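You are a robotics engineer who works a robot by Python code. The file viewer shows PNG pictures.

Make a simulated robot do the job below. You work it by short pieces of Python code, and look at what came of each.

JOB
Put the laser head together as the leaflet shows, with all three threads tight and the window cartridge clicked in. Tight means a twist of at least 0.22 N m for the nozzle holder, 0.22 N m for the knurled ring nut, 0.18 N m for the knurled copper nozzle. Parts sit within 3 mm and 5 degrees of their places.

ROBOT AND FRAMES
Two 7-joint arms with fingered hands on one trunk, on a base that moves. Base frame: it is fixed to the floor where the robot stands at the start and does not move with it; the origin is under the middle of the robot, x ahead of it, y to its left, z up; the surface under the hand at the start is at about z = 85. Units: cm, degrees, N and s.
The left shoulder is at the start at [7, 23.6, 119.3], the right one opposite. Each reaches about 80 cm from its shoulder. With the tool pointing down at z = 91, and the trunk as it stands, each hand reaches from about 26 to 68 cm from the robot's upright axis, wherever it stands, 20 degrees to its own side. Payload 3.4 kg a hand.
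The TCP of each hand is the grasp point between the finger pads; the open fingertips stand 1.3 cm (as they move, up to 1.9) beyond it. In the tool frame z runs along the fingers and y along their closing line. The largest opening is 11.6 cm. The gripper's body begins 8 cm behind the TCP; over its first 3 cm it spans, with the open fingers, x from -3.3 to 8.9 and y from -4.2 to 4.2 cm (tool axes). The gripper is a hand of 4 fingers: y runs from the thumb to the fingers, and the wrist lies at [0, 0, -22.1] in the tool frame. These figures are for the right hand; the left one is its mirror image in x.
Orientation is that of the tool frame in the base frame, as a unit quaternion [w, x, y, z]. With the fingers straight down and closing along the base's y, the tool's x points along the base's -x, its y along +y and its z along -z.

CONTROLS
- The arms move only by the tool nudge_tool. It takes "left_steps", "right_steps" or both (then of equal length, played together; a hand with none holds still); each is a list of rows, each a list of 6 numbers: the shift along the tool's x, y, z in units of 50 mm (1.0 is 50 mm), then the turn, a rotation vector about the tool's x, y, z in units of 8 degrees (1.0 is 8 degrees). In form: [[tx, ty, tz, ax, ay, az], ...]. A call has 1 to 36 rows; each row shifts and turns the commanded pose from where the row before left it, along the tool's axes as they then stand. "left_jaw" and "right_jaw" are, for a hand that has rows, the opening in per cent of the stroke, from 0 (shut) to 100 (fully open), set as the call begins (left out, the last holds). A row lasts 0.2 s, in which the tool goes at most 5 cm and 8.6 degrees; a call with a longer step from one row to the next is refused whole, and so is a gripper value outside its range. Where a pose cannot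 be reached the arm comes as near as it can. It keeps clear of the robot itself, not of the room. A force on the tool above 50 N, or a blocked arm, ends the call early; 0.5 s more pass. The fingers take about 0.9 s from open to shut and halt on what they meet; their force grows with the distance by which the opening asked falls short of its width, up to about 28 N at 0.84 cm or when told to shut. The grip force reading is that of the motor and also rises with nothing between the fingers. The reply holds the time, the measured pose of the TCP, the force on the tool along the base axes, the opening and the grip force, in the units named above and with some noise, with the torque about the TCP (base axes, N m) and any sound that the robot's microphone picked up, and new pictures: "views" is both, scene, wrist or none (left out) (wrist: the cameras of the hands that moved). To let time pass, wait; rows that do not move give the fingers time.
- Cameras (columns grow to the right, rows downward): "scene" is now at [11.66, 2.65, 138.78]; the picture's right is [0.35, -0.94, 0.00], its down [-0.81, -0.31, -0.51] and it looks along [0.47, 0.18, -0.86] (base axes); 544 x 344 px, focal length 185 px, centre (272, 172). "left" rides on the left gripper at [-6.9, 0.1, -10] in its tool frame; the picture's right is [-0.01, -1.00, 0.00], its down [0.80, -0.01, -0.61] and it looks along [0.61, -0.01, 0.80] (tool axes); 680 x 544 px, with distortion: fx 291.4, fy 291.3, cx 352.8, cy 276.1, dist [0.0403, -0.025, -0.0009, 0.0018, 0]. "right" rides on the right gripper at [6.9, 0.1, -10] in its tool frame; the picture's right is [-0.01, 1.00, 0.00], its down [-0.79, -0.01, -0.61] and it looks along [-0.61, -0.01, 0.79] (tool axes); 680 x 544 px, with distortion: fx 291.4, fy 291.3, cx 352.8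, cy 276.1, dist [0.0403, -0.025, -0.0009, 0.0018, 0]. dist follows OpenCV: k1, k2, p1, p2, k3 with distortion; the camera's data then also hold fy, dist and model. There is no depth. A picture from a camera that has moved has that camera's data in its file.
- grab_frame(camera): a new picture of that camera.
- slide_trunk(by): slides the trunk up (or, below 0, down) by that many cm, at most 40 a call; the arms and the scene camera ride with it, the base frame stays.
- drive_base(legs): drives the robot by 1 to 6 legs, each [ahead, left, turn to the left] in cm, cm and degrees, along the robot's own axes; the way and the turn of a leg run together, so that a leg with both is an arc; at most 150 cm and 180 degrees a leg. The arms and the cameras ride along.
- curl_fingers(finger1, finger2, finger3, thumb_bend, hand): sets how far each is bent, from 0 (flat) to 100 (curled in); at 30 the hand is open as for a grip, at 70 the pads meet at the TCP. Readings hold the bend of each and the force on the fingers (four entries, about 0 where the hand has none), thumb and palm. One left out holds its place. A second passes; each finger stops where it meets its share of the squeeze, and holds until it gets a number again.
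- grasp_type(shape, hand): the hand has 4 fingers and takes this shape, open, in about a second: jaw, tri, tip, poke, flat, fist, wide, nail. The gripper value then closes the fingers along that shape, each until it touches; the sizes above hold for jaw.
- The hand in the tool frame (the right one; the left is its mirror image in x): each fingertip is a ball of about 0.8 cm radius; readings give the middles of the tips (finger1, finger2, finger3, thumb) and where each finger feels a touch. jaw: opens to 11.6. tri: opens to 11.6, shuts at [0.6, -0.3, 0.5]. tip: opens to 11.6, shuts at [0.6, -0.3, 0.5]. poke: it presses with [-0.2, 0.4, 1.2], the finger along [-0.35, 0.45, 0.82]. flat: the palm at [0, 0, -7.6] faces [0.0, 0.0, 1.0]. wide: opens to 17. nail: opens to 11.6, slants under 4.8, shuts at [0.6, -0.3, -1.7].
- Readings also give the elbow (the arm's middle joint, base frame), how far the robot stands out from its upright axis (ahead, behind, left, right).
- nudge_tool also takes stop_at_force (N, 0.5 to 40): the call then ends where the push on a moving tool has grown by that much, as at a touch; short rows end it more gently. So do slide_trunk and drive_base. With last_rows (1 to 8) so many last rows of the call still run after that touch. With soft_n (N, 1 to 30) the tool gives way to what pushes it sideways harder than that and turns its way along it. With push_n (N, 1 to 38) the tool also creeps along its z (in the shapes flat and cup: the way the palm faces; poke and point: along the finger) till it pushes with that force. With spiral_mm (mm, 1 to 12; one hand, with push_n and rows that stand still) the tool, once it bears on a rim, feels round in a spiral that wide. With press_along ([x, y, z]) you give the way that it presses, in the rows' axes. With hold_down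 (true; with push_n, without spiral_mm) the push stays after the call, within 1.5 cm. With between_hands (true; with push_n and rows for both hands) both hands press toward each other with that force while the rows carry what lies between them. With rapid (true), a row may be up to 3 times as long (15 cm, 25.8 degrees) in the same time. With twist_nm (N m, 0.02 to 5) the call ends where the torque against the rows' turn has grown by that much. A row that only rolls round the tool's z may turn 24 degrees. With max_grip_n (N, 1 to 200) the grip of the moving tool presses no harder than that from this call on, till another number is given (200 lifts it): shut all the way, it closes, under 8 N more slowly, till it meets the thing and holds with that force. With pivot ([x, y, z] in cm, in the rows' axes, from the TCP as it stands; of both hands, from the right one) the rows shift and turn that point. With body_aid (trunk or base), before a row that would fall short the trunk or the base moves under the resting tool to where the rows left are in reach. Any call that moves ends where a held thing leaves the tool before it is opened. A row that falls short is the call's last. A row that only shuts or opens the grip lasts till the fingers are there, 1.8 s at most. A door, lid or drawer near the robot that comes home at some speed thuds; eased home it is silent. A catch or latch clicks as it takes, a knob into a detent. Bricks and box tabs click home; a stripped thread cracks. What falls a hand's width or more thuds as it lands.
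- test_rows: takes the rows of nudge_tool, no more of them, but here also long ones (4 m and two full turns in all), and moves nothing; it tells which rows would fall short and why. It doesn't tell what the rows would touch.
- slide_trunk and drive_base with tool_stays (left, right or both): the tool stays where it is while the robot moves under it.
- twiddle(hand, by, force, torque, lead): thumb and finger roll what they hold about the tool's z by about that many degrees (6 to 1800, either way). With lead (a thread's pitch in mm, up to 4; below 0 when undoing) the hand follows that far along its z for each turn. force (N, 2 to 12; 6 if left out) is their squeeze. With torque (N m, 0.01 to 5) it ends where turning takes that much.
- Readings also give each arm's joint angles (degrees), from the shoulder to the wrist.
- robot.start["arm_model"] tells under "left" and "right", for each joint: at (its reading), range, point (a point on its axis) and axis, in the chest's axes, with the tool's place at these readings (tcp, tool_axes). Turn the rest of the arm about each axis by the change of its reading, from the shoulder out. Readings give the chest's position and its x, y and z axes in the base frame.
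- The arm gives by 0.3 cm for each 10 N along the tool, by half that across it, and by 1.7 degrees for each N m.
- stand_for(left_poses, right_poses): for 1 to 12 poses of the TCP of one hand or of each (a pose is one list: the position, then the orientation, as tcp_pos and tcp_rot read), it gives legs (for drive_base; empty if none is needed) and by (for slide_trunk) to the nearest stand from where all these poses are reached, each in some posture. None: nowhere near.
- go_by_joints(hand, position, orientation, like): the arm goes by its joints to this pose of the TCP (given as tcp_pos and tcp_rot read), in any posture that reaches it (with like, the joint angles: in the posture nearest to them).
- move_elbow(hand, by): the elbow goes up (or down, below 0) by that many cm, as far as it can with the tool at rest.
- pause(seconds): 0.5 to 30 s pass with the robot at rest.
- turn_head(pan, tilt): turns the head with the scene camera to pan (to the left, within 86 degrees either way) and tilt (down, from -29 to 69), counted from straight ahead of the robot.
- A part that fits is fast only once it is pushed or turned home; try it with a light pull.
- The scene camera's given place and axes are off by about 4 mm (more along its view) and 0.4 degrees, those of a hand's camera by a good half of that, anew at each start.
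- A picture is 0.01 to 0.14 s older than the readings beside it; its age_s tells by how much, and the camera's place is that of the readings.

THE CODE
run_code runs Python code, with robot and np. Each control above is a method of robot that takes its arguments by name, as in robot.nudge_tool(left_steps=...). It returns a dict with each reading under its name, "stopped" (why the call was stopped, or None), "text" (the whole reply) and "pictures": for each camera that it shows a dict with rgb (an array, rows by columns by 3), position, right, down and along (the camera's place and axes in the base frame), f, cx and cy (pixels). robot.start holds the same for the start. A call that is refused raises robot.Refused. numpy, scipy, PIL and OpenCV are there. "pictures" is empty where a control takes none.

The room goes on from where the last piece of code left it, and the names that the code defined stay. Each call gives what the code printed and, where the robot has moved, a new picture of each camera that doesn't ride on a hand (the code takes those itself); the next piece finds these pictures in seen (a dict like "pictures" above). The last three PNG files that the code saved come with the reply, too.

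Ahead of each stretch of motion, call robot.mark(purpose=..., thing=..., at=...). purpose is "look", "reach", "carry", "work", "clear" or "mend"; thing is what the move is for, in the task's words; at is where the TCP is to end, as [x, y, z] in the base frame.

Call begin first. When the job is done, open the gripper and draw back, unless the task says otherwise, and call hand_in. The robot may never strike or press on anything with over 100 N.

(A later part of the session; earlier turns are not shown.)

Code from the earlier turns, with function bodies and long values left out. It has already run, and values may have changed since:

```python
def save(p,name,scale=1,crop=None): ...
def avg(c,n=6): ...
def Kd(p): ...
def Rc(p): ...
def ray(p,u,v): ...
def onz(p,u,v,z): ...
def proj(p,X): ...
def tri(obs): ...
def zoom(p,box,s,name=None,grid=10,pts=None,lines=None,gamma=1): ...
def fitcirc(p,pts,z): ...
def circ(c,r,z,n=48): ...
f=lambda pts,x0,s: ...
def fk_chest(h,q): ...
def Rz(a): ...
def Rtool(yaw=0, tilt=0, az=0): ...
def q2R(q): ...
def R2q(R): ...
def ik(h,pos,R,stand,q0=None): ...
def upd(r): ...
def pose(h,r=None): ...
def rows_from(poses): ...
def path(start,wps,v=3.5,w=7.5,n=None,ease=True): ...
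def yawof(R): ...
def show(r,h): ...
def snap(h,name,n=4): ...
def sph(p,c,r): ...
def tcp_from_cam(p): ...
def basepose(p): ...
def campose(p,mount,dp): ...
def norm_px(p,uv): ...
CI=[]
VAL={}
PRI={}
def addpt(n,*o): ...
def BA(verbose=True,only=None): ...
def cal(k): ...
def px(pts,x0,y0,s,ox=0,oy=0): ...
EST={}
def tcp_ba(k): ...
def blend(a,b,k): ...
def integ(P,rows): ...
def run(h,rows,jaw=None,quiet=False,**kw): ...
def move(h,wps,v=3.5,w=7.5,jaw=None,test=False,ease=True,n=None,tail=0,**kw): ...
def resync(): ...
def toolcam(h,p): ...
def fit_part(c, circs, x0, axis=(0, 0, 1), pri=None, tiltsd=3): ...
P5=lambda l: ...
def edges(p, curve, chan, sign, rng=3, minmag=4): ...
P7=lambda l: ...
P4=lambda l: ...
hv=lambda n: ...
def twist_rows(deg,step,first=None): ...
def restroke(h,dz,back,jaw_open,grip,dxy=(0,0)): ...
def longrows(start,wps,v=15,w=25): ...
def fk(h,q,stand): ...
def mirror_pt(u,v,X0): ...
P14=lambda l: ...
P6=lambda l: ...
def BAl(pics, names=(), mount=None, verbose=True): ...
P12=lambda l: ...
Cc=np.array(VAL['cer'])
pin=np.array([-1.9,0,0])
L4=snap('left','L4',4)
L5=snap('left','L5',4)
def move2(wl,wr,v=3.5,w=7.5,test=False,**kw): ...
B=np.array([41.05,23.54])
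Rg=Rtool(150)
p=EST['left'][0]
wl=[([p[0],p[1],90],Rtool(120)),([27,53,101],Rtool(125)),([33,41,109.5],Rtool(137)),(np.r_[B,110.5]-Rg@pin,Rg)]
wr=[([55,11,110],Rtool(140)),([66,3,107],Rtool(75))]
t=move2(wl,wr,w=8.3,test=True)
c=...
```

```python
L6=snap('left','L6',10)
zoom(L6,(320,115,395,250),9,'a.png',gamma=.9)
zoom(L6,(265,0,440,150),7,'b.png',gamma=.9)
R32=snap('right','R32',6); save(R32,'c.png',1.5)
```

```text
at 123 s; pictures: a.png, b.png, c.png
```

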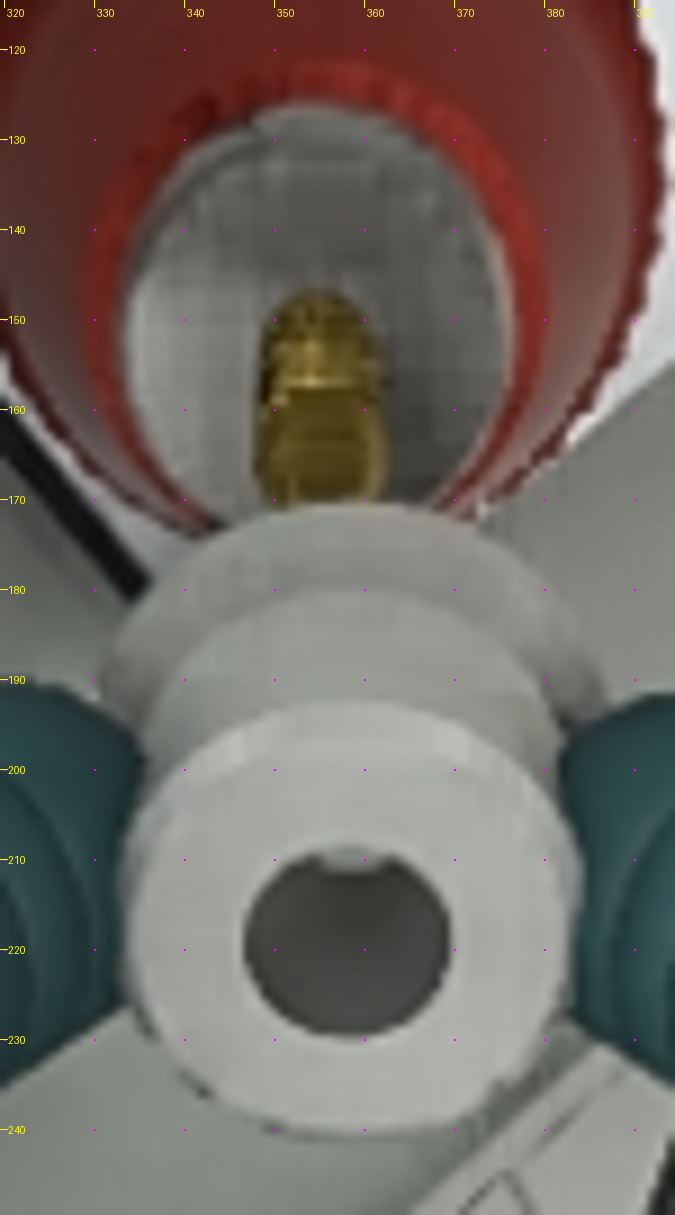

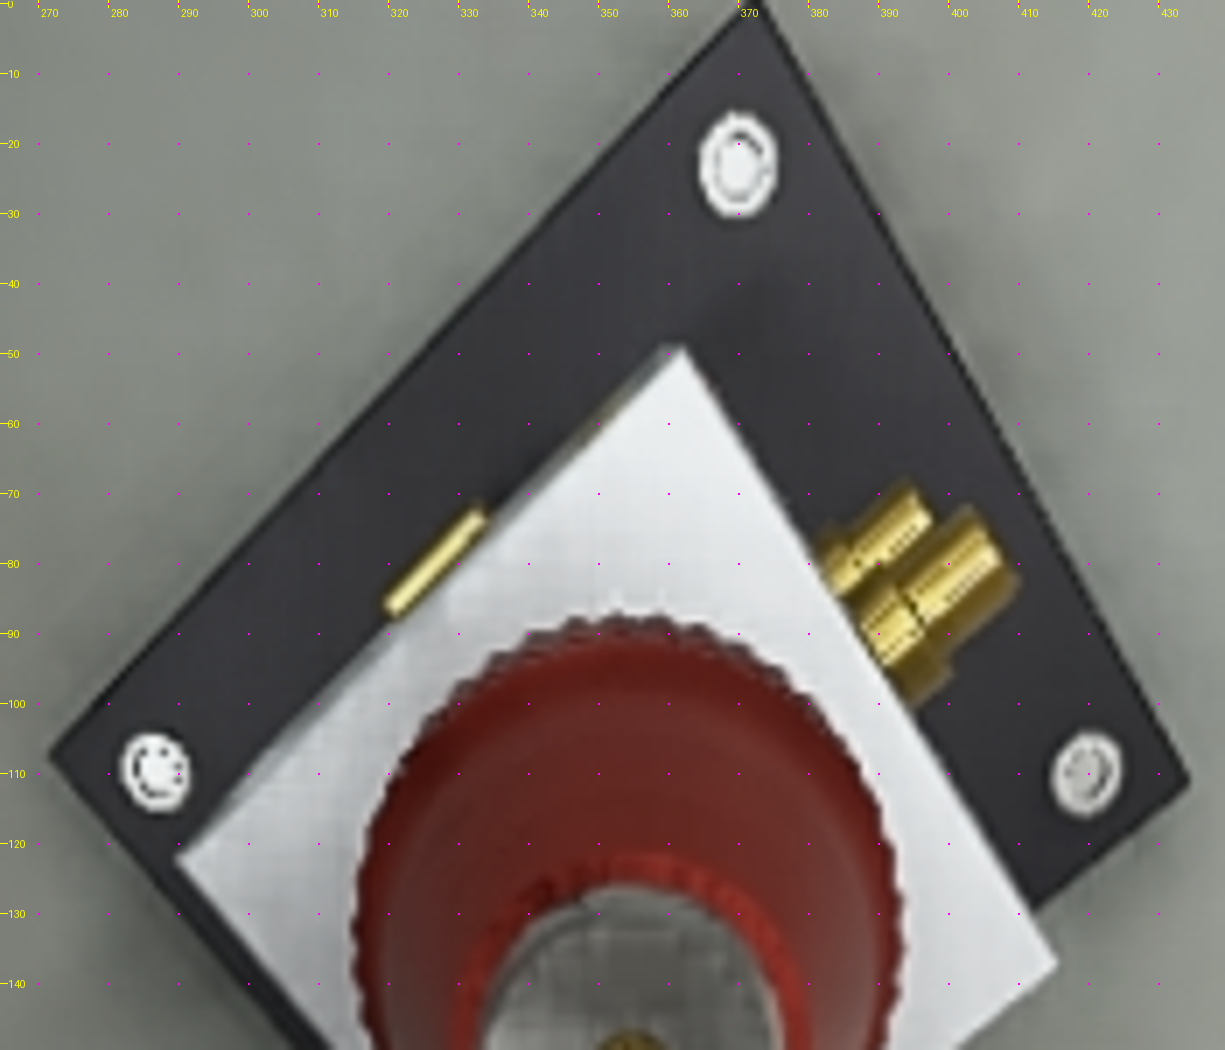

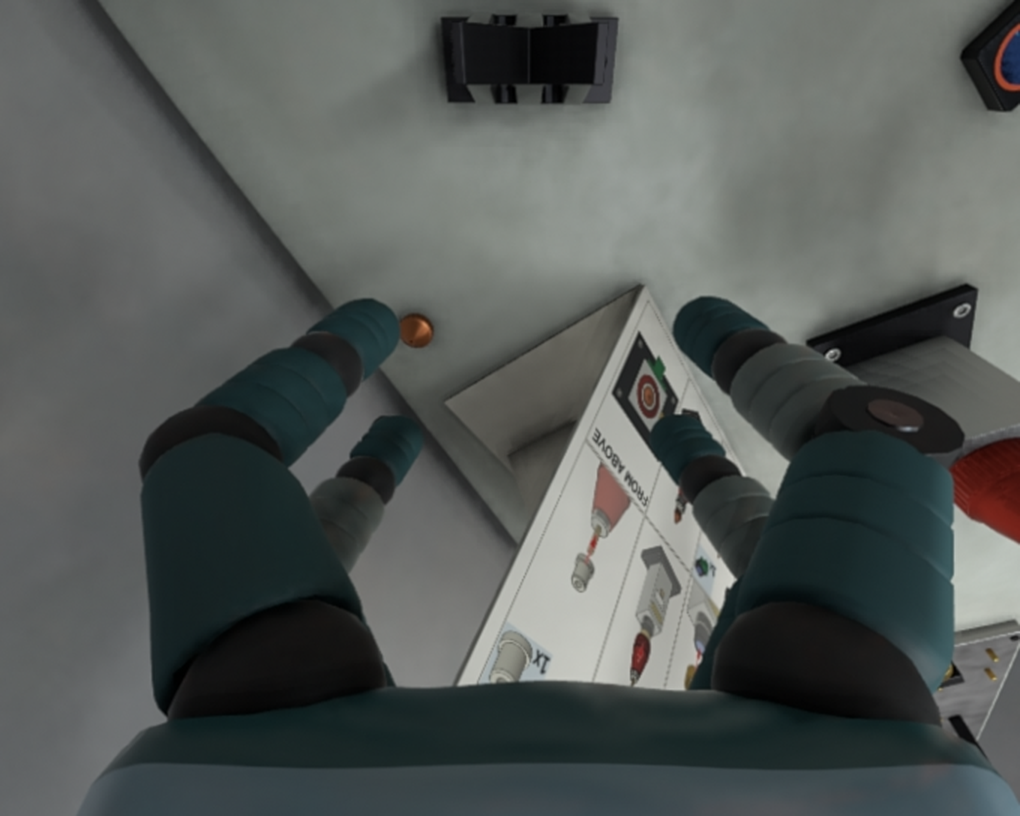

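```python
addpt('nl',('L6',362,48.8)); addpt('nr',('L6',289.5,122.2)); addpt('fl',('L6',415.8,137)); addpt('s_nl',('L6',370,23)); addpt('s_nr',('L6',286.8,109.8)); addpt('s_fl',('L6',419.8,110))
P9=lambda l:px(l,320,115,9)
CI.append(('L6','H2','H2_cone','neck_r',P9([(315,101),(190,150),(440,150)])))
CI.append(('L6','H2','H2_neck','neck_r',P9([(122,345),(514,345),(170,485),(455,480)])))
CI.append(('L6','H2','H2_cone','cone_r',P9([(320,58),(85,300),(550,310)])))
CI.append(('L6','H2','H2_neck','stem_r',P9([(316,287)])))
CI.append(('L6','H2','H2_stem','stem_r',P9([(252,450),(387,450)])))
PRI['H2_stem']=(104.6,.12); PRI['H2_neck']=(102.15,.1); PRI['H2_cone']=(101.25,.1)
BAl(['L6','R31'],['H2','H2_neck','H2_cone','H2_stem'],mount='left')
tc=toolcam('left',L6)
hz=VAL['cer_z'][0]-85; zf=VAL['cer_zf'][0]-85
circs=[(P9([(243,943),(453,943),(348,845),(348,1037)]),.44,-hz),(P9([(348,587),(220,635),(478,632)]),.97,-zf),(P9([(348,502),(200,545),(500,545),(110,640),(595,660)]),1.27,0)]
xc,cv=fit_part(tc,circs,[-1.9,-.1,1.6],pri=([-1.9,-.1,1.6],[1,1,.07]))
# same fit on the picture with the ceramic still upright on the table, as a reference
P5=lambda l:px(l,255,160,5)
x5,_=fit_part(tc,[(P5([(459,295),(576,295),(517,241),(517,349)]),.44,-hz),(P5([(517,99)]),.97,-zf),(P5([(517,57)]),1.27,0)],[-1.9,-.1,1.6],pri=([-1.9,-.1,1.6],[1,1,.07]))
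t,R=tcp_ba('L6'); w=t+R@xc[:3]; print('ceramic bottom',w,'stem',VAL['H2'])
```

```text
L6 dp [-0.05 -0.01 -0.04  0.01  0.01  0.02] tcp [ 42.71  22.57 110.71]
R31 dp [ 0.01  0.06 -0.   -0.01  0.02  0.  ] tcp [ 43.11  21.9  110.06]
H2 [41.04 23.55] +- [0.02 0.02]
H2_neck [102.24] +- [0.06]
H2_cone [101.32] +- [0.07]
H2_stem [104.66] +- [0.06]
mount [ 0.13  0.06  0.03 -0.08 -0.02 -0.09]
fit [-1.82 -0.1   1.64  0.49  1.08] +- [0.02 0.01 0.06 0.67 0.8 ] res [-0.12 -0.2  -0.24 -0.29  0.42 -0.24  0.08 -0.03 -0.05  0.04 -0.21 -0.38  0.08  0.18  0.04 -0.    0.31]
fit [-1.82 -0.07  1.63 -0.13  1.96] +- [0.03 0.09 0.06 2.98 0.9 ] res [-0.15 -0.15 -0.2  -0.28  0.69 -0.73 -0.02  0.33  0.04  0.01  0.24]
ceramic bottom [ 41.2   23.57 109.06] stem [41.04 23.55]
at 123 s; pictures: none, as the robot has not moved
```

```python
EST['left']=tcp_ba('L6'); S_=np.array(VAL['H2']); cb=np.array([-1.85,-.1,1.62])
r=move('left',[(np.r_[S_,107]-Rg@cb,Rg),(np.r_[S_,105.2]-Rg@cb,Rg)],v=1.3)
L7=snap('left','L7',8); c=cal('L7')
zoom(L7,(265,50,445,250),6,'a.png',lines=[proj(c,circ(S_,1.6,101.32)),proj(c,circ(S_,1.29,102.24))],pts=proj(c,[VAL[n] for n in ['fl','nr','nl','s_nr','s_fl']]),gamma=.9)
```

```text
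t 124.8 stopped: None | pos [ 42.62  22.59 106.61] yaw 150.3 z [-0.003, -0.003, -1.0] F [0.1, 0.2, 0.1] M [-0.01, -0.03, 0.01] gap 1.0 grip 9.7
   tips [[-1.92, 1.49, 0.43], [1.93, 0.61, 0.37], [1.89, -0.62, 0.44], [-1.86, -1.63, 0.56]] ff [9.7, 0.0, 0.0, 0.0, 9.8, 0.0] q [106.7, 13.9, -91.2, 95.8, -73.5, 91.1, 108.4]
    left_touch : [[-1.88, 0.81, 0.45], None, None, [-1.88, -1.06, 0.49]]
    left joints allow a turn about the tool's z of : [280.0, -110.0]
   est [ 42.6   22.55 106.76] pred [ 42.6   22.54 106.82]
at 125 s; pictures: scene, a.png
```

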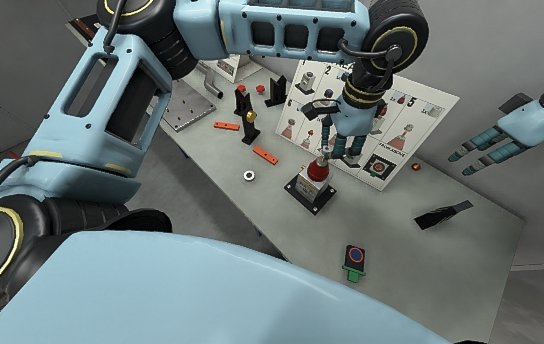

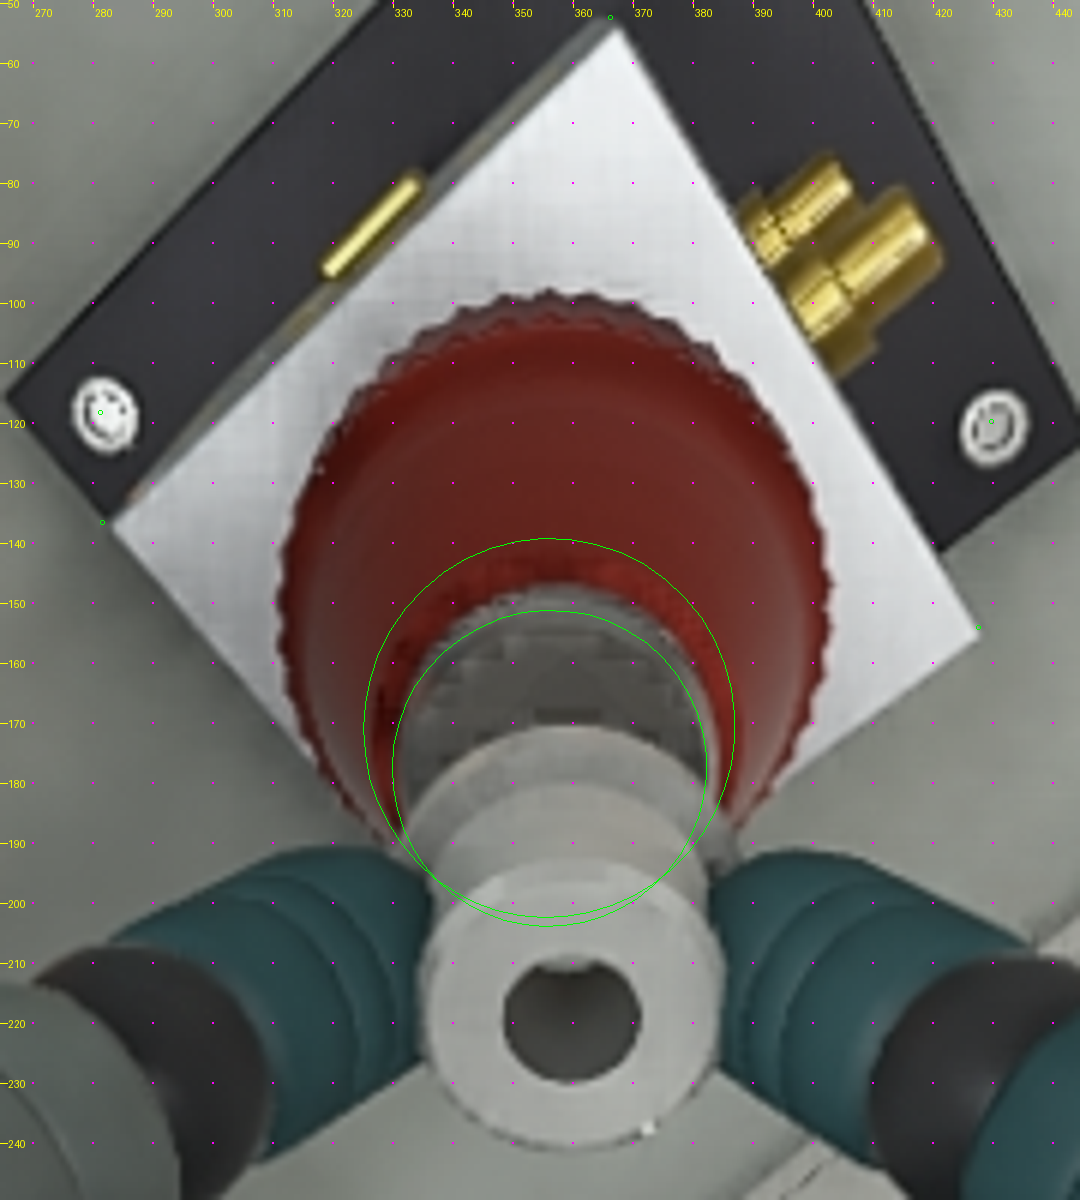

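```python
addpt('nl',('L7',367.3,54)); addpt('nr',('L7',282.8,137.3)); addpt('fl',('L7',428,155.5)); addpt('s_nr',('L7',282,118.6)); addpt('s_fl',('L7',430.3,120.8))
P6=lambda l:px(l,265,50,6)
CI.append(('L7','H2','H2_cone','neck_r',P6([(555,583),(440,635),(670,635)])))
CI.append(('L7','H2','H2_neck','neck_r',P6([(396,770),(716,765)])))
BAl(['L7'],['H2'])
circs=[(P6([(502,1020),(642,1020),(572,955),(572,1083)]),.44,-hz),(P6([(568,781),(480,815),(655,812)]),.97,-zf),(P6([(566,724),(470,752),(665,752)]),1.27,0)]
xc,cv=fit_part(tc,circs,[-1.9,-.1,1.6],pri=([-1.9,-.1,1.6],[1,1,.07]))
t,R=tcp_ba('L7'); EST['left']=(t,R); cb=np.array([xc[0]-.03,xc[1],1.62]); w=t+R@cb; d=VAL['H2']-w[:2]; print('ceramic bottom',w,'corr',d)
```

```text
L7 dp [-0.06 -0.02  0.02  0.    0.05  0.03] tcp [ 42.55  22.62 106.65]
H2 [41.04 23.55] +- [0.01 0.01]
fit [-1.83 -0.13  1.63 -0.47  0.56] +- [0.02 0.02 0.06 0.92 0.82] res [-0.17 -0.17 -0.18 -0.24  0.44 -0.22 -0.05 -0.01 -0.05 -0.23 -0.08  0.09  0.04 -0.02  0.2 ]
ceramic bottom [ 40.99  23.65 105.03] corr [ 0.05 -0.09]
at 125 s; pictures: none, as the robot has not moved
```

```python
r=move('left',[(t+[d[0],d[1],-.15],None),(t+[d[0],d[1],-.9],None),(t+[d[0],d[1],-2.75],None)],v=.25,ease=False,stop_at_force=3)
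L8=snap('left','L8',6)
zoom(L8,(265,90,445,290),6,'a.png',gamma=.9)
```

```text
t 127.6 stopped: None | pos [ 42.73  22.45 104.02] yaw 150.3 z [-0.003, -0.003, -1.0] F [-0.5, -0.1, 0.5] M [0.02, -0.03, -0.03] gap 1.05 grip 8.7
   tips [[-1.84, 1.3, 0.39], [1.93, 0.61, 0.37], [1.89, -0.62, 0.44], [-1.86, -1.63, 0.56]] ff [9.5, 0.0, 0.1, 0.0, 10.3, 0.0] q [105.6, 13.6, -94.2, 96.9, -74.9, 87.7, 108.9]
    left_touch : [[-1.84, 0.81, 0.42], None, None, [-1.83, -1.1, 0.48]]
    left joints allow a turn about the tool's z of : [280.0, -100.0]
   est [ 42.64  22.5  103.94] pred [ 42.6   22.53 103.9 ]
at 128 s; pictures: scene, a.png
```

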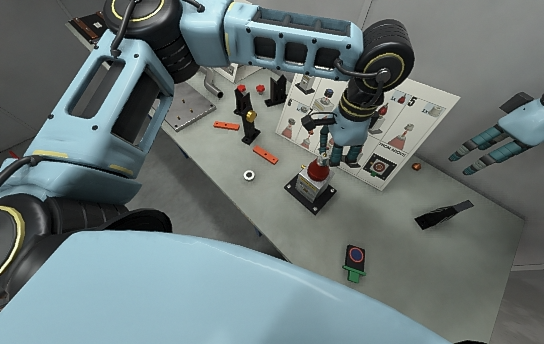

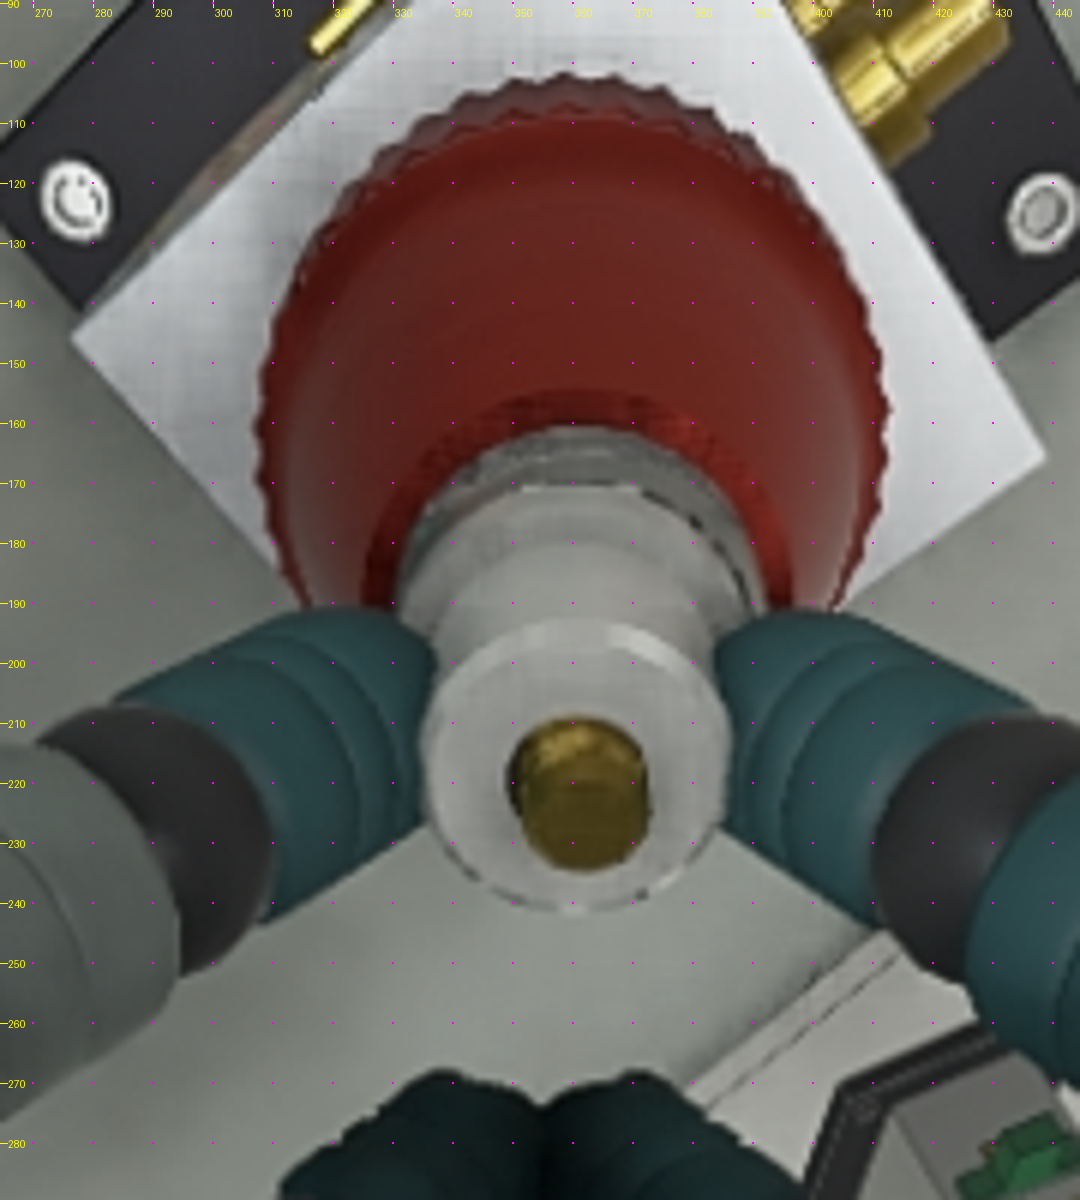

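```python
robot.mark(purpose="clear",thing="ceramic ring",at=[42.6,22.5,108])
r=run('left',[[0]*6],jaw=45)
L9=snap('left','L9',6); zoom(L9,(265,90,445,290),5,'a.png',gamma=.9)
N_=np.array([27.81,38.96]); p=EST['left'][0]
wl=[([p[0],p[1],107.5],Rtool(150)),([36,30,108],Rtool(168)),([*N_,95],Rtool(190))]
t=move('left',wl+[([*N_,86.45],Rtool(195))],test=True)
if 'every row is in reach' in t['text']:
    robot.mark(purpose="reach",thing="knurled ring nut",at=[27.81,38.96,86.45])
    r=move('left',wl,v=3)
    L10=snap('left','L10',6); c=cal('L10')
    zoom(L10,(315,135,400,215),12,'b.png',lines=[proj(c,circ(N_,1.03,86.35)),proj(c,circ(N_,1.82,85))],gamma=.9)
```

```text
t 128.9 stopped: None | pos [ 42.74  22.41 103.99] yaw 150.3 z [-0.003, -0.003, -1.0] F [-0.8, -0.2, 0.5] M [-0.02, 0.02, 0.02] gap 5.2 grip 0.0
   tips [[-1.78, 3.4, 0.54], [1.97, 3.27, 0.56], [1.94, -3.27, 0.44], [-1.92, -3.49, 0.56]] ff [0.0, 0.0, 0.1, 0.1, 0.0, 0.0] q [105.6, 13.6, -94.2, 96.9, -75.0, 87.7, 108.9]
    left_mean force : [-0.15, 0.48, 0.32]
    right_mean force : [-0.1, 0.12, 0.15]
    left joints allow a turn about the tool's z of : [280.0, -100.0]
   est [ 42.67  22.47 103.95] pred [ 42.64  22.5  103.94]
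14 every row is in reach
left fingertips at the last pose, as now bent (base frame): [[26.9, 35.2, 85.9], [30.6, 36.2, 85.9], [28.9, 42.7, 85.9], [25.2, 41.8, 85.9]]
t 132.8 stopped: None | pos [27.81 38.79 94.94] yaw -170.2 z [0.006, 0.003, -1.0] F [0.3, 0.2, 0.2] M [0.0, 0.0, 0.01] gap 5.17 grip 0.0
   tips [[-1.78, 3.4, 0.54], [1.84, 3.42, 0.48], [1.94, -3.27, 0.44], [-1.91, -3.43, 0.49]] ff [0.0, 0.0, 0.2, 0.0, 0.0, 0.1] q [100.1, 60.4, -105.9, 128.7, -90.9, 81.2, 133.7]
    left joints allow a turn about the tool's z of : [300.0, -40.0]
   est [27.81 38.91 94.98] pred [27.81 38.96 95.  ]
at 133 s; pictures: scene, a.png, b.png
```

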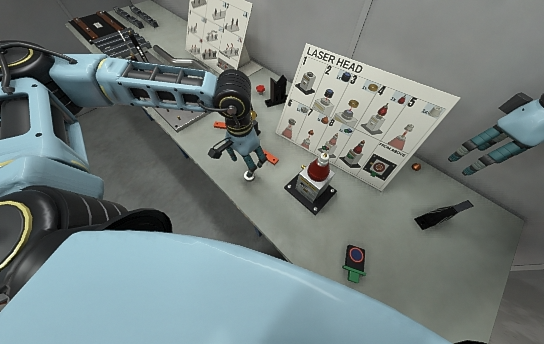

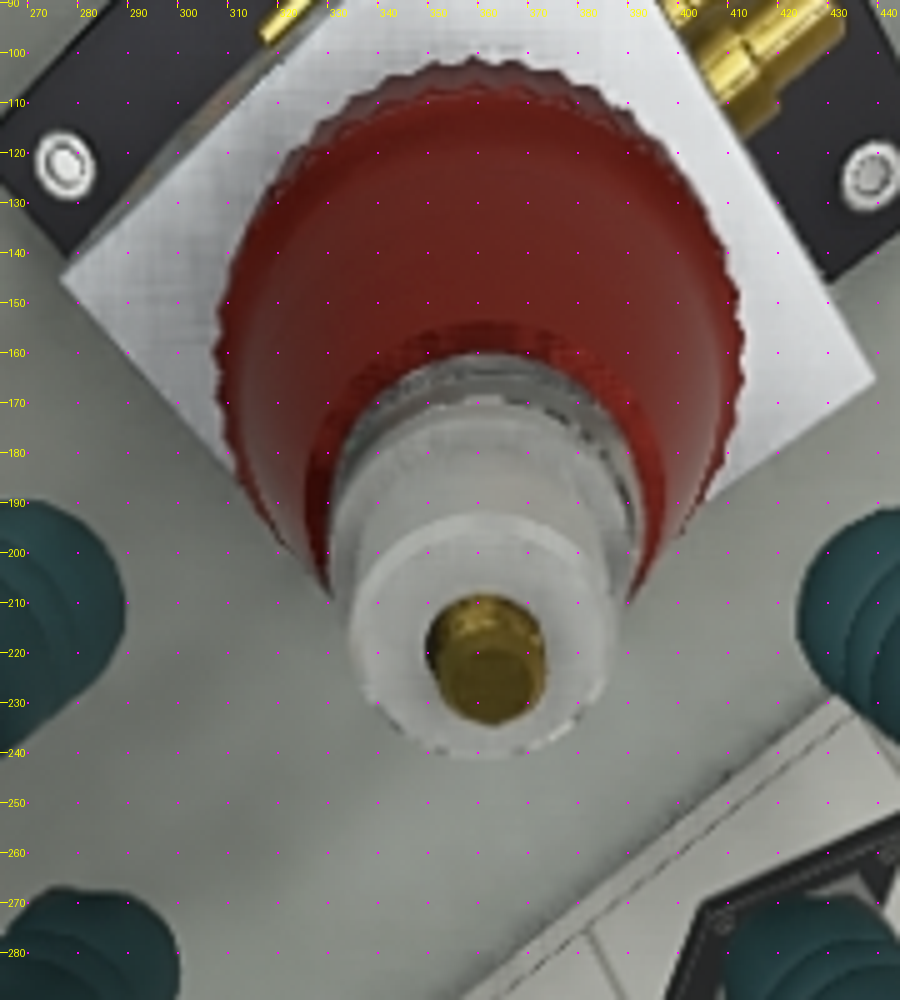

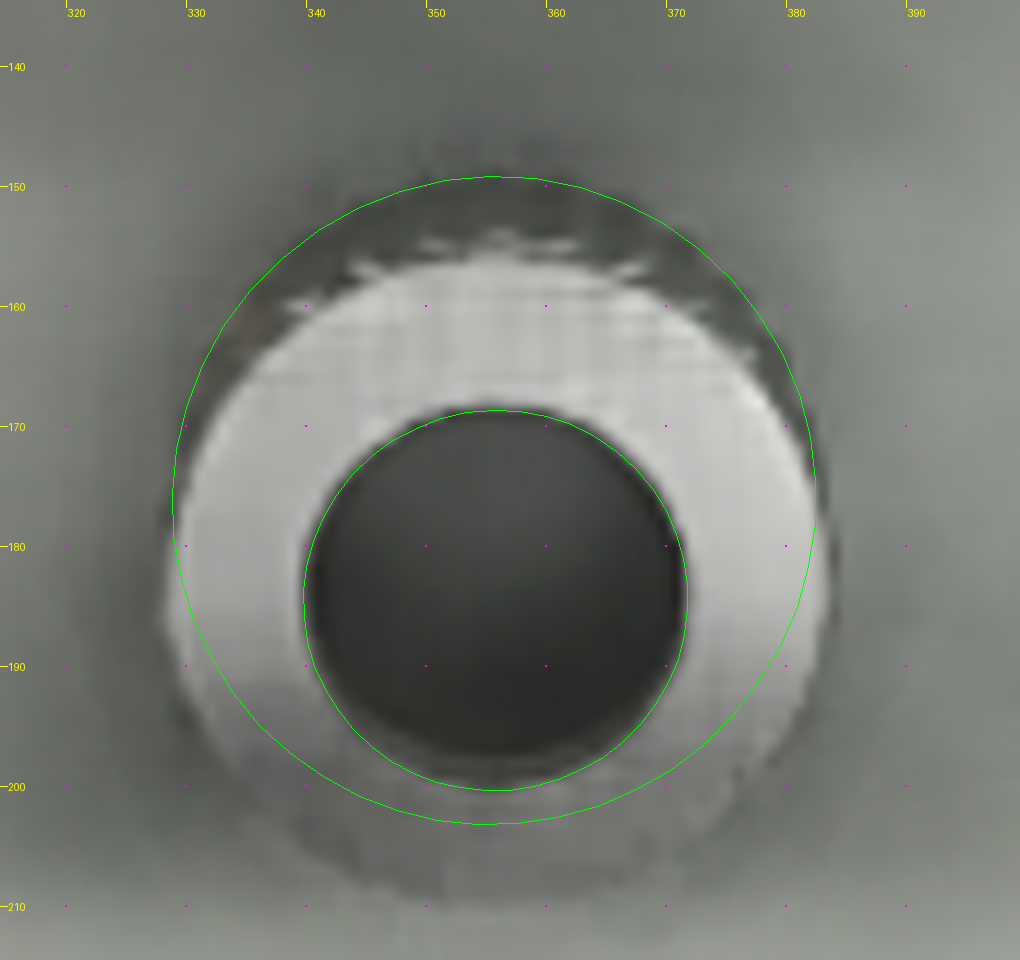

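```python
CI.append(('L10','nut','nut_z','nut_ri',px([(303,597),(690,597),(497,407),(497,790)],315,135,12)))
addpt('nut_top',('L10',355.9,184.4))
BAl(['L10'],['nut','nut_z','nut_top','nut_ri'])
EST['left']=tcp_ba('L10'); N_=np.array(VAL['nut'])
r=move('left',[([*N_,89.5],Rtool(193)),([*N_,86.52],Rtool(195))],v=2.2)
L11=snap('left','L11',4); c=cal('L11')
zoom(L11,(255,160,465,310),5,'a.png',lines=[proj(c,circ(N_,1.03,86.35)),proj(c,circ(N_,1.82,85))],gamma=.8)
t,R=tcp_ba('L11'); print(t)
```

```text
L10 dp [ 0.01  0.03  0.01  0.01 -0.   -0.  ] tcp [27.79 38.88 94.88]
nut [27.81 38.99] +- [0.02 0.03]
nut_z [86.33] +- [0.04]
nut_top [27.8  39.   86.33] +- [0.02 0.03 0.04]
nut_ri [1.04] +- [0.02]
  big nut_r/tab_z@L1 [ 0.13  2.35 -0.  ]
t 134.5 stopped: None | pos [27.98 39.17 86.5 ] yaw -164.8 z [-0.003, -0.008, -1.0] F [0.1, 0.1, -0.5] M [0.02, 0.03, -0.03] gap 5.17 grip 0.0
   tips [[-1.78, 3.4, 0.54], [1.84, 3.42, 0.48], [1.94, -3.27, 0.44], [-1.91, -3.43, 0.49]] ff [0.0, 0.0, 0.0, 0.0, 0.0, 0.0] q [88.9, 56.9, -111.5, 123.0, -102.8, 71.5, 139.4]
    left joints allow a turn about the tool's z of : [310.0, -30.0]
   est [27.86 39.04 86.51] pred [27.81 38.99 86.52]
[27.96 39.18 86.52]
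at 135 s; pictures: scene, a.png
```

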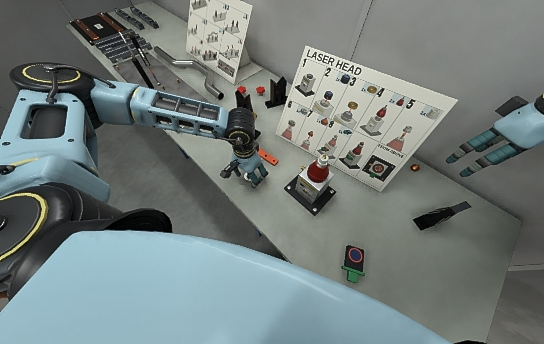

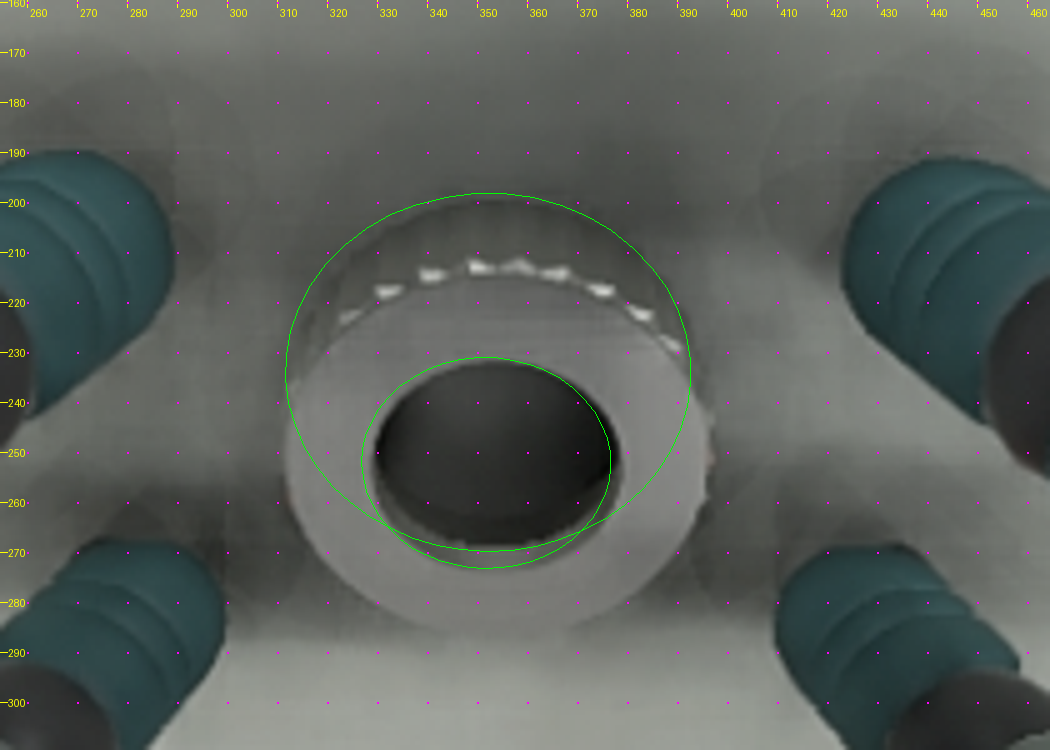

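```python
r=run('left',[[-.17/5,.04/5,0,0,0,0]]+[[0]*6]*5,jaw=0,max_grip_n=7)
L12=snap('left','L12',4)
zoom(L12,(255,160,465,310),5,'a.png',gamma=.7)
```

```text
t 136.3 stopped: None | pos [27.77 38.9  86.53] yaw -164.9 z [-0.003, -0.008, -1.0] F [-0.2, 0.6, 0.1] M [-0.01, -0.01, 0.01] gap 1.28 grip 7.0
   tips [[-1.88, 1.74, 0.58], [1.92, 1.58, 0.5], [1.83, -1.43, 0.51], [-1.88, -1.23, 0.47]] ff [2.4, 2.9, 2.7, 0.0, 2.6, 0.0] q [89.0, 57.1, -111.5, 123.3, -102.9, 71.6, 139.5]
    left_mean force : [-0.01, 0.17, 0.13]
    left_touch : [[-1.37, 1.31, 0.41], [1.44, 1.21, 0.54], [1.48, -0.95, 0.5], [-1.48, -0.92, 0.44]]
    right_mean force : [-0.03, 0.12, -0.09]
    left joints allow a turn about the tool's z of : [310.0, -30.0]
   est [27.73 38.94 86.52] pred [27.71 38.96 86.51]
at 136 s; pictures: scene, a.png
```

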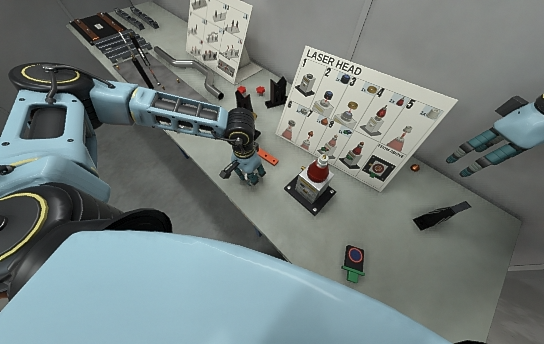

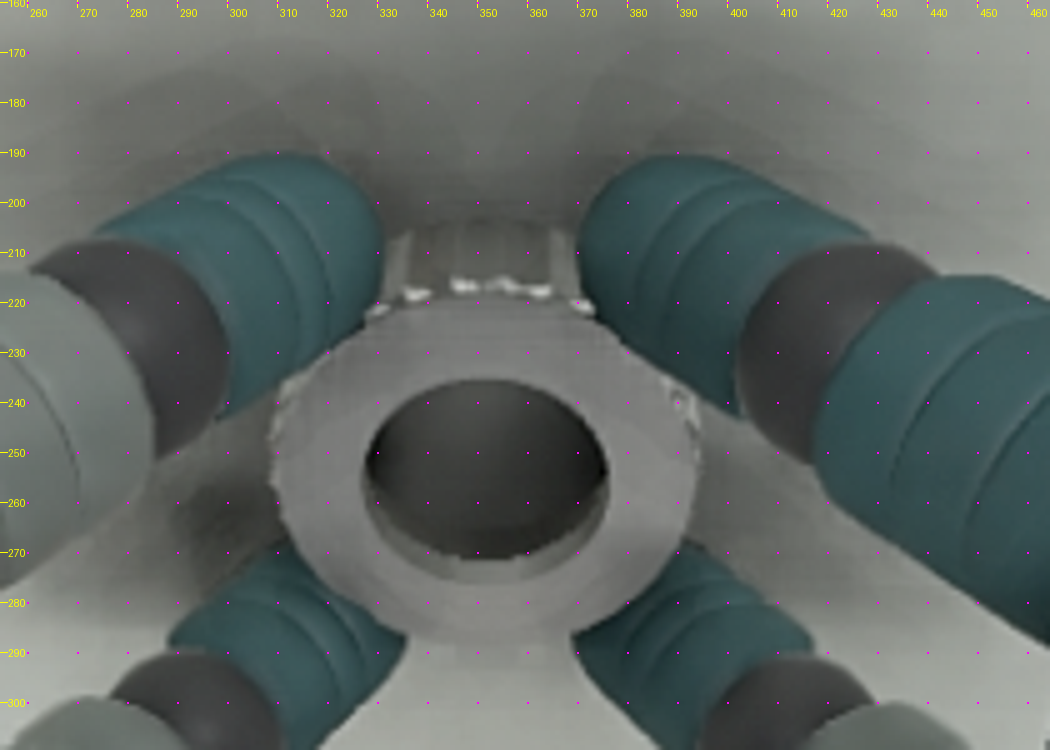

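```python
p=EST['left'][0]
wl=[([p[0],p[1],90],Rtool(195)),([30,36.5,102],Rtool(196)),([35.5,30,110],Rtool(198)),([41.04,23.55,111],Rtool(200))]
t=move('left',wl+[([41.04,23.55,103],Rtool(200))],test=True)
if 'every row is in reach' in t['text']:
    robot.mark(purpose="carry",thing="knurled ring nut",at=[41.04,23.55,103.4])
    r=move('left',wl,v=3)
    L13=snap('left','L13',8); c=cal('L13')
    zoom(L13,(280,70,430,300),5,'a.png',lines=[proj(c,circ(S_,1.6,101.32)),proj(c,circ(S_,.35,104.66))],pts=proj(c,[VAL[n] for n in ['fl','nr','nl','fr','s_nr','s_fl','s_nl']]),gamma=.8)
    zoom(L13,(325,125,390,215),12,'b.png')
```

```text
15 every row is in reach
left fingertips at the last pose, as now bent (base frame): [[39.9, 21.2, 102.5], [43.4, 22.6, 102.5], [42.4, 25.5, 102.5], [38.9, 24.1, 102.5]]
t 140.7 stopped: None | pos [ 41.07  23.51 110.96] yaw -159.7 z [-0.001, 0.004, -1.0] F [-0.1, 0.0, -0.6] M [0.01, -0.02, 0.0] gap 1.21 grip 7.2
   tips [[-1.93, 1.48, 0.41], [1.89, 1.34, 0.42], [1.83, -1.4, 0.38], [-1.89, -1.27, 0.45]] ff [7.9, 8.4, 6.8, 0.0, 7.4, 0.1] q [113.3, 16.6, -89.6, 96.4, -67.3, 94.5, 157.1]
    left_touch : [[-1.38, 1.36, 0.45], [1.44, 1.09, 0.36], [1.42, -1.1, 0.4], [-1.49, -0.87, 0.39]]
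    left joints allow a turn about the tool's z of : [330.0, -60.0]
   est [ 41.05  23.54 110.99] pred [ 41.04  23.55 111.  ]
at 141 s; pictures: scene, a.png, b.png
```

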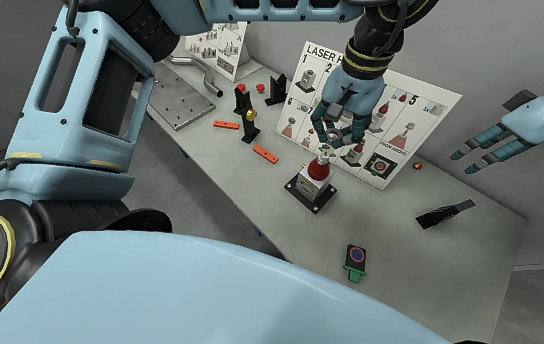

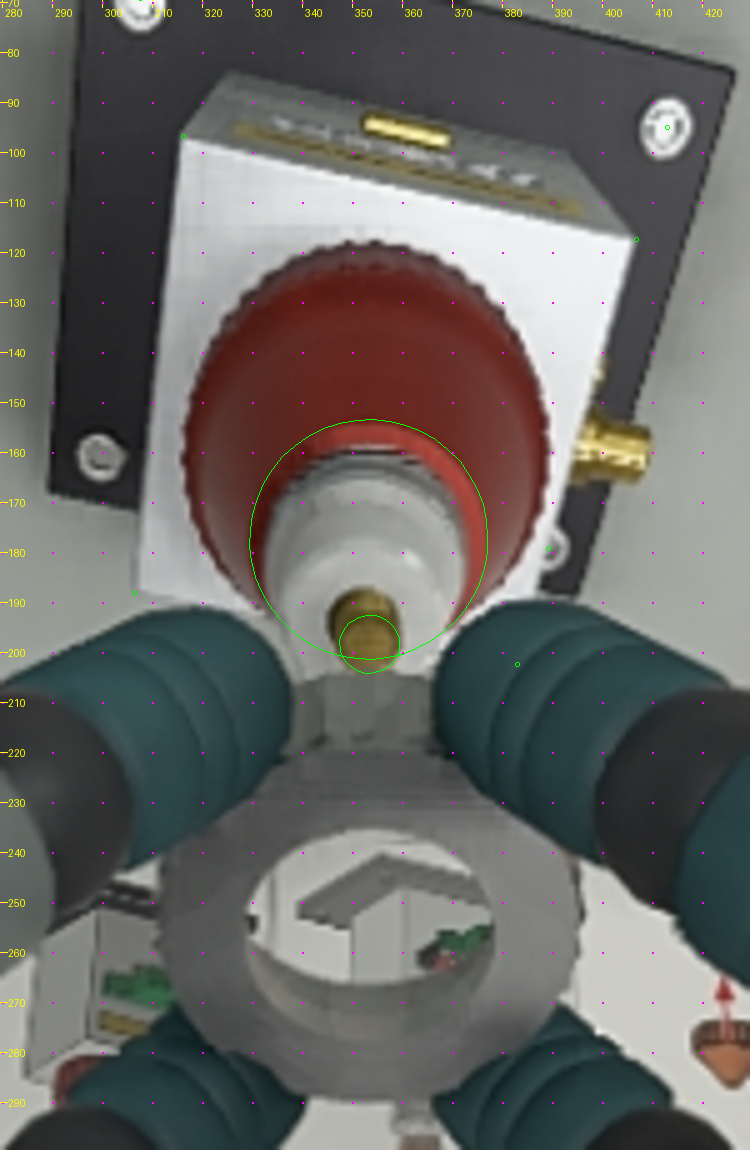

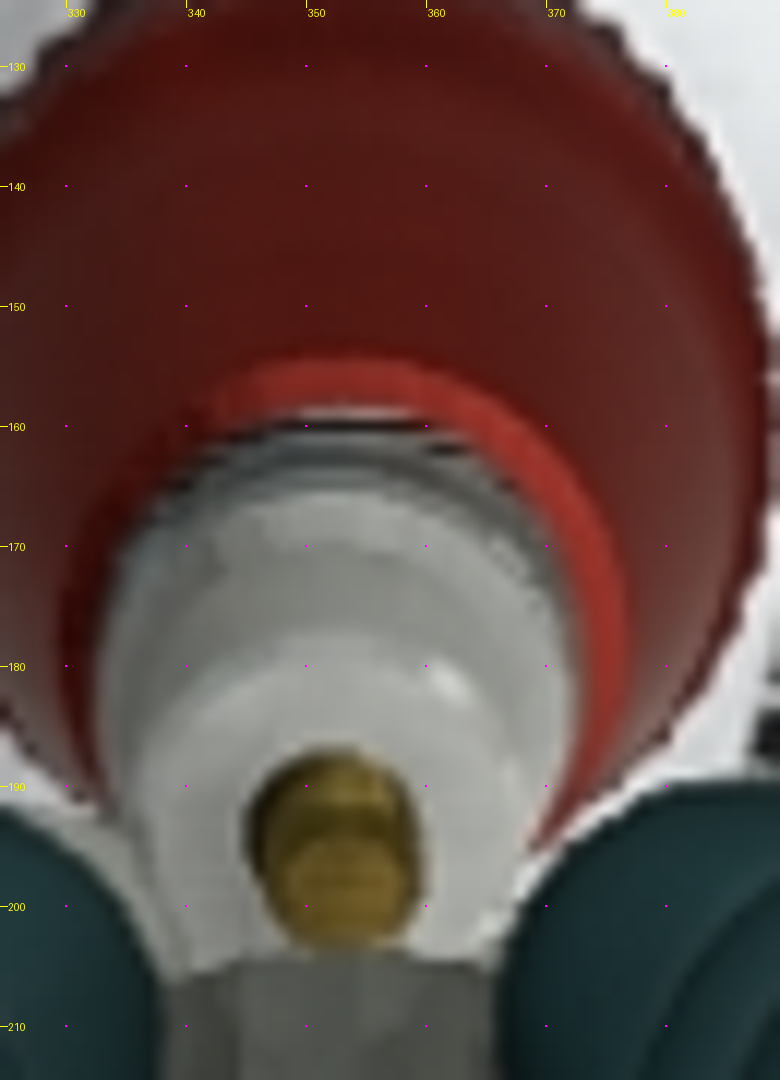

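```python
addpt('nr',('L13',315.8,96.7)); addpt('nl',('L13',406.4,117.3)); addpt('fr',('L13',306.7,188)); addpt('s_nl',('L13',412.6,95.2)); addpt('s_fr',('L13',299.5,161))
P12=lambda l:px(l,325,125,12)
CI.append(('L13','H2','H2_cone','cone_r',P12([(345,353),(58,640),(630,640)])))
CI.append(('L13','H2','H2_stem','stem_r',P12([(262,880),(423,880)])))
BAl(['L13'],['H2'])
tc=toolcam('left',L13); P5=lambda l:px(l,280,70,5)
xn,cv=fit_part(tc,[(P5([(245,920),(495,920),(370,828),(370,1042)]),1.04,-1.33),(P5([(360,673)]),1.78,0),(P5([(157,910),(585,905)]),1.82,-1.25)],[0,.1,1.52],pri=([0,.1,1.52],[1,1,.06]),tiltsd=1)
t,R=tcp_ba('L13'); EST['left']=(t,R)
cc=onz(cal('L13'),352.3,194,103.96); print('ceramic centre',cc)
nb=xn[:3].copy(); tg=(np.array(VAL['H2'])+cc[:2])/2; print(tg,t+R@nb)
```

```text
L13 dp [-0.01  0.01  0.01  0.   -0.01 -0.  ] tcp [ 41.02  23.61 110.97]
H2 [41.04 23.55] +- [0.01 0.01]
fit [0.05 0.06 1.52 0.1  0.77] +- [0.03 0.02 0.04 0.98 0.79] res [ 0.47  0.28  0.32  0.64  0.22 -0.63 -0.43  0.05  0.38  0.02 -0.02 -0.03]
ceramic centre [ 41.07  23.51 103.96]
[41.05 23.53] [ 41.09  23.57 109.45]
at 141 s; pictures: none, as the robot has not moved
```

```python
Rg=Rtool(200); nb=np.array([.04,.06,1.52])
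r=move('left',[(np.r_[tg,106]-Rg@nb,Rg),(np.r_[tg,103.4]-Rg@nb,Rg)],v=1.3)
L14=snap('left','L14',8); c=cal('L14')
zoom(L14,(260,80,440,300),5,'a.png',lines=[proj(c,circ(S_,1.6,101.32)),proj(c,circ(S_,.35,104.66))],pts=proj(c,[VAL[n] for n in ['fl','nr','nl','fr','s_nr','s_fl','s_nl']]),gamma=.8)
```

```text
t 142.7 stopped: None | pos [ 41.02  23.59 104.96] yaw -160.3 z [-0.006, -0.003, -1.0] F [-0.5, 0.1, -0.4] M [-0.02, -0.02, -0.01] gap 1.25 grip 6.9
   tips [[-1.83, 1.49, 0.2], [1.89, 1.34, 0.42], [1.83, -1.4, 0.38], [-1.89, -1.27, 0.45]] ff [7.8, 9.3, 8.6, 0.0, 10.0, 0.0] q [108.2, 17.4, -94.0, 100.7, -72.6, 88.4, 158.1]
    left_touch : [[-1.46, 1.12, 0.48], [1.4, 1.08, 0.44], [1.48, -1.15, 0.38], [-1.39, -0.86, 0.37]]
    left joints allow a turn about the tool's z of : [330.0, -60.0]
   est [ 41.    23.58 104.93] pred [ 41.    23.57 104.92]
at 143 s; pictures: scene, a.png
```

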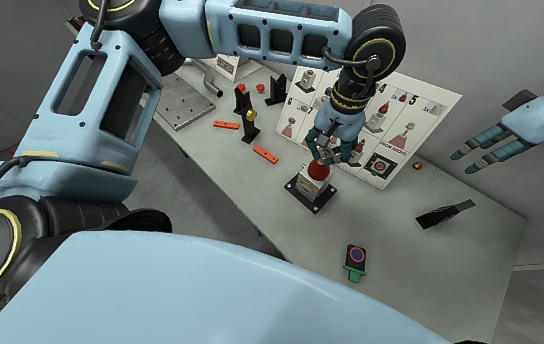

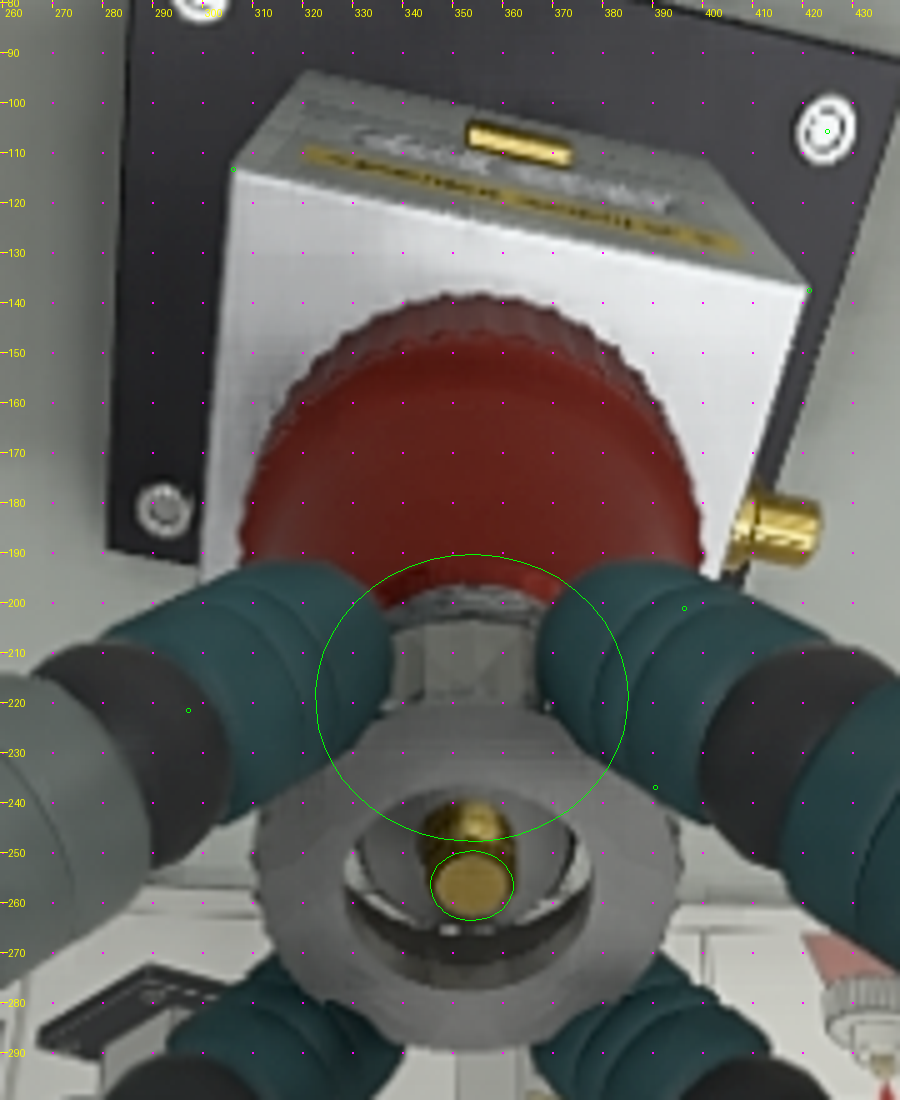

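```python
t=EST['left'][0]
r=move('left',[(t+[.01,0,-2.1],None)],v=.25,ease=False,stop_at_force=3)
L15=snap('left','L15',6)
zoom(L15,(260,100,440,320),5,'a.png',gamma=.8)
```

```text
t 144.9 stopped: stopped in row 8 (left hand): the force on the tool changed by as much as was asked; the commanded pose now lies on the row's line, as far along as the tool got | pos [ 41.06  23.6  103.71] yaw -160.3 z [-0.006, -0.003, -1.0] F [0.7, 0.2, -0.7] M [0.04, -0.04, 0.0] gap 1.17 grip 7.5
   tips [[-1.97, 1.36, 0.43], [1.89, 1.34, 0.42], [1.83, -1.4, 0.38], [-1.89, -1.27, 0.45]] ff [7.9, 9.4, 9.7, 0.1, 9.8, 0.0] q [107.1, 17.3, -95.1, 101.3, -73.9, 87.1, 158.6]
    left_touch : [[-1.38, 1.14, 0.36], [1.41, 1.07, 0.36], [1.44, -1.09, 0.39], [-1.36, -0.89, 0.41]]
    left joints allow a turn about the tool's z of : [330.0, -60.0]
    stopped in row 8 (left hand) : the force on the tool changed by as much as was asked; the commanded pose now lies on the row's line, as far along as the tool got
   est [ 41.06  23.6  103.71] pred [ 41.01  23.58 102.83]
at 145 s; pictures: scene, a.png
```

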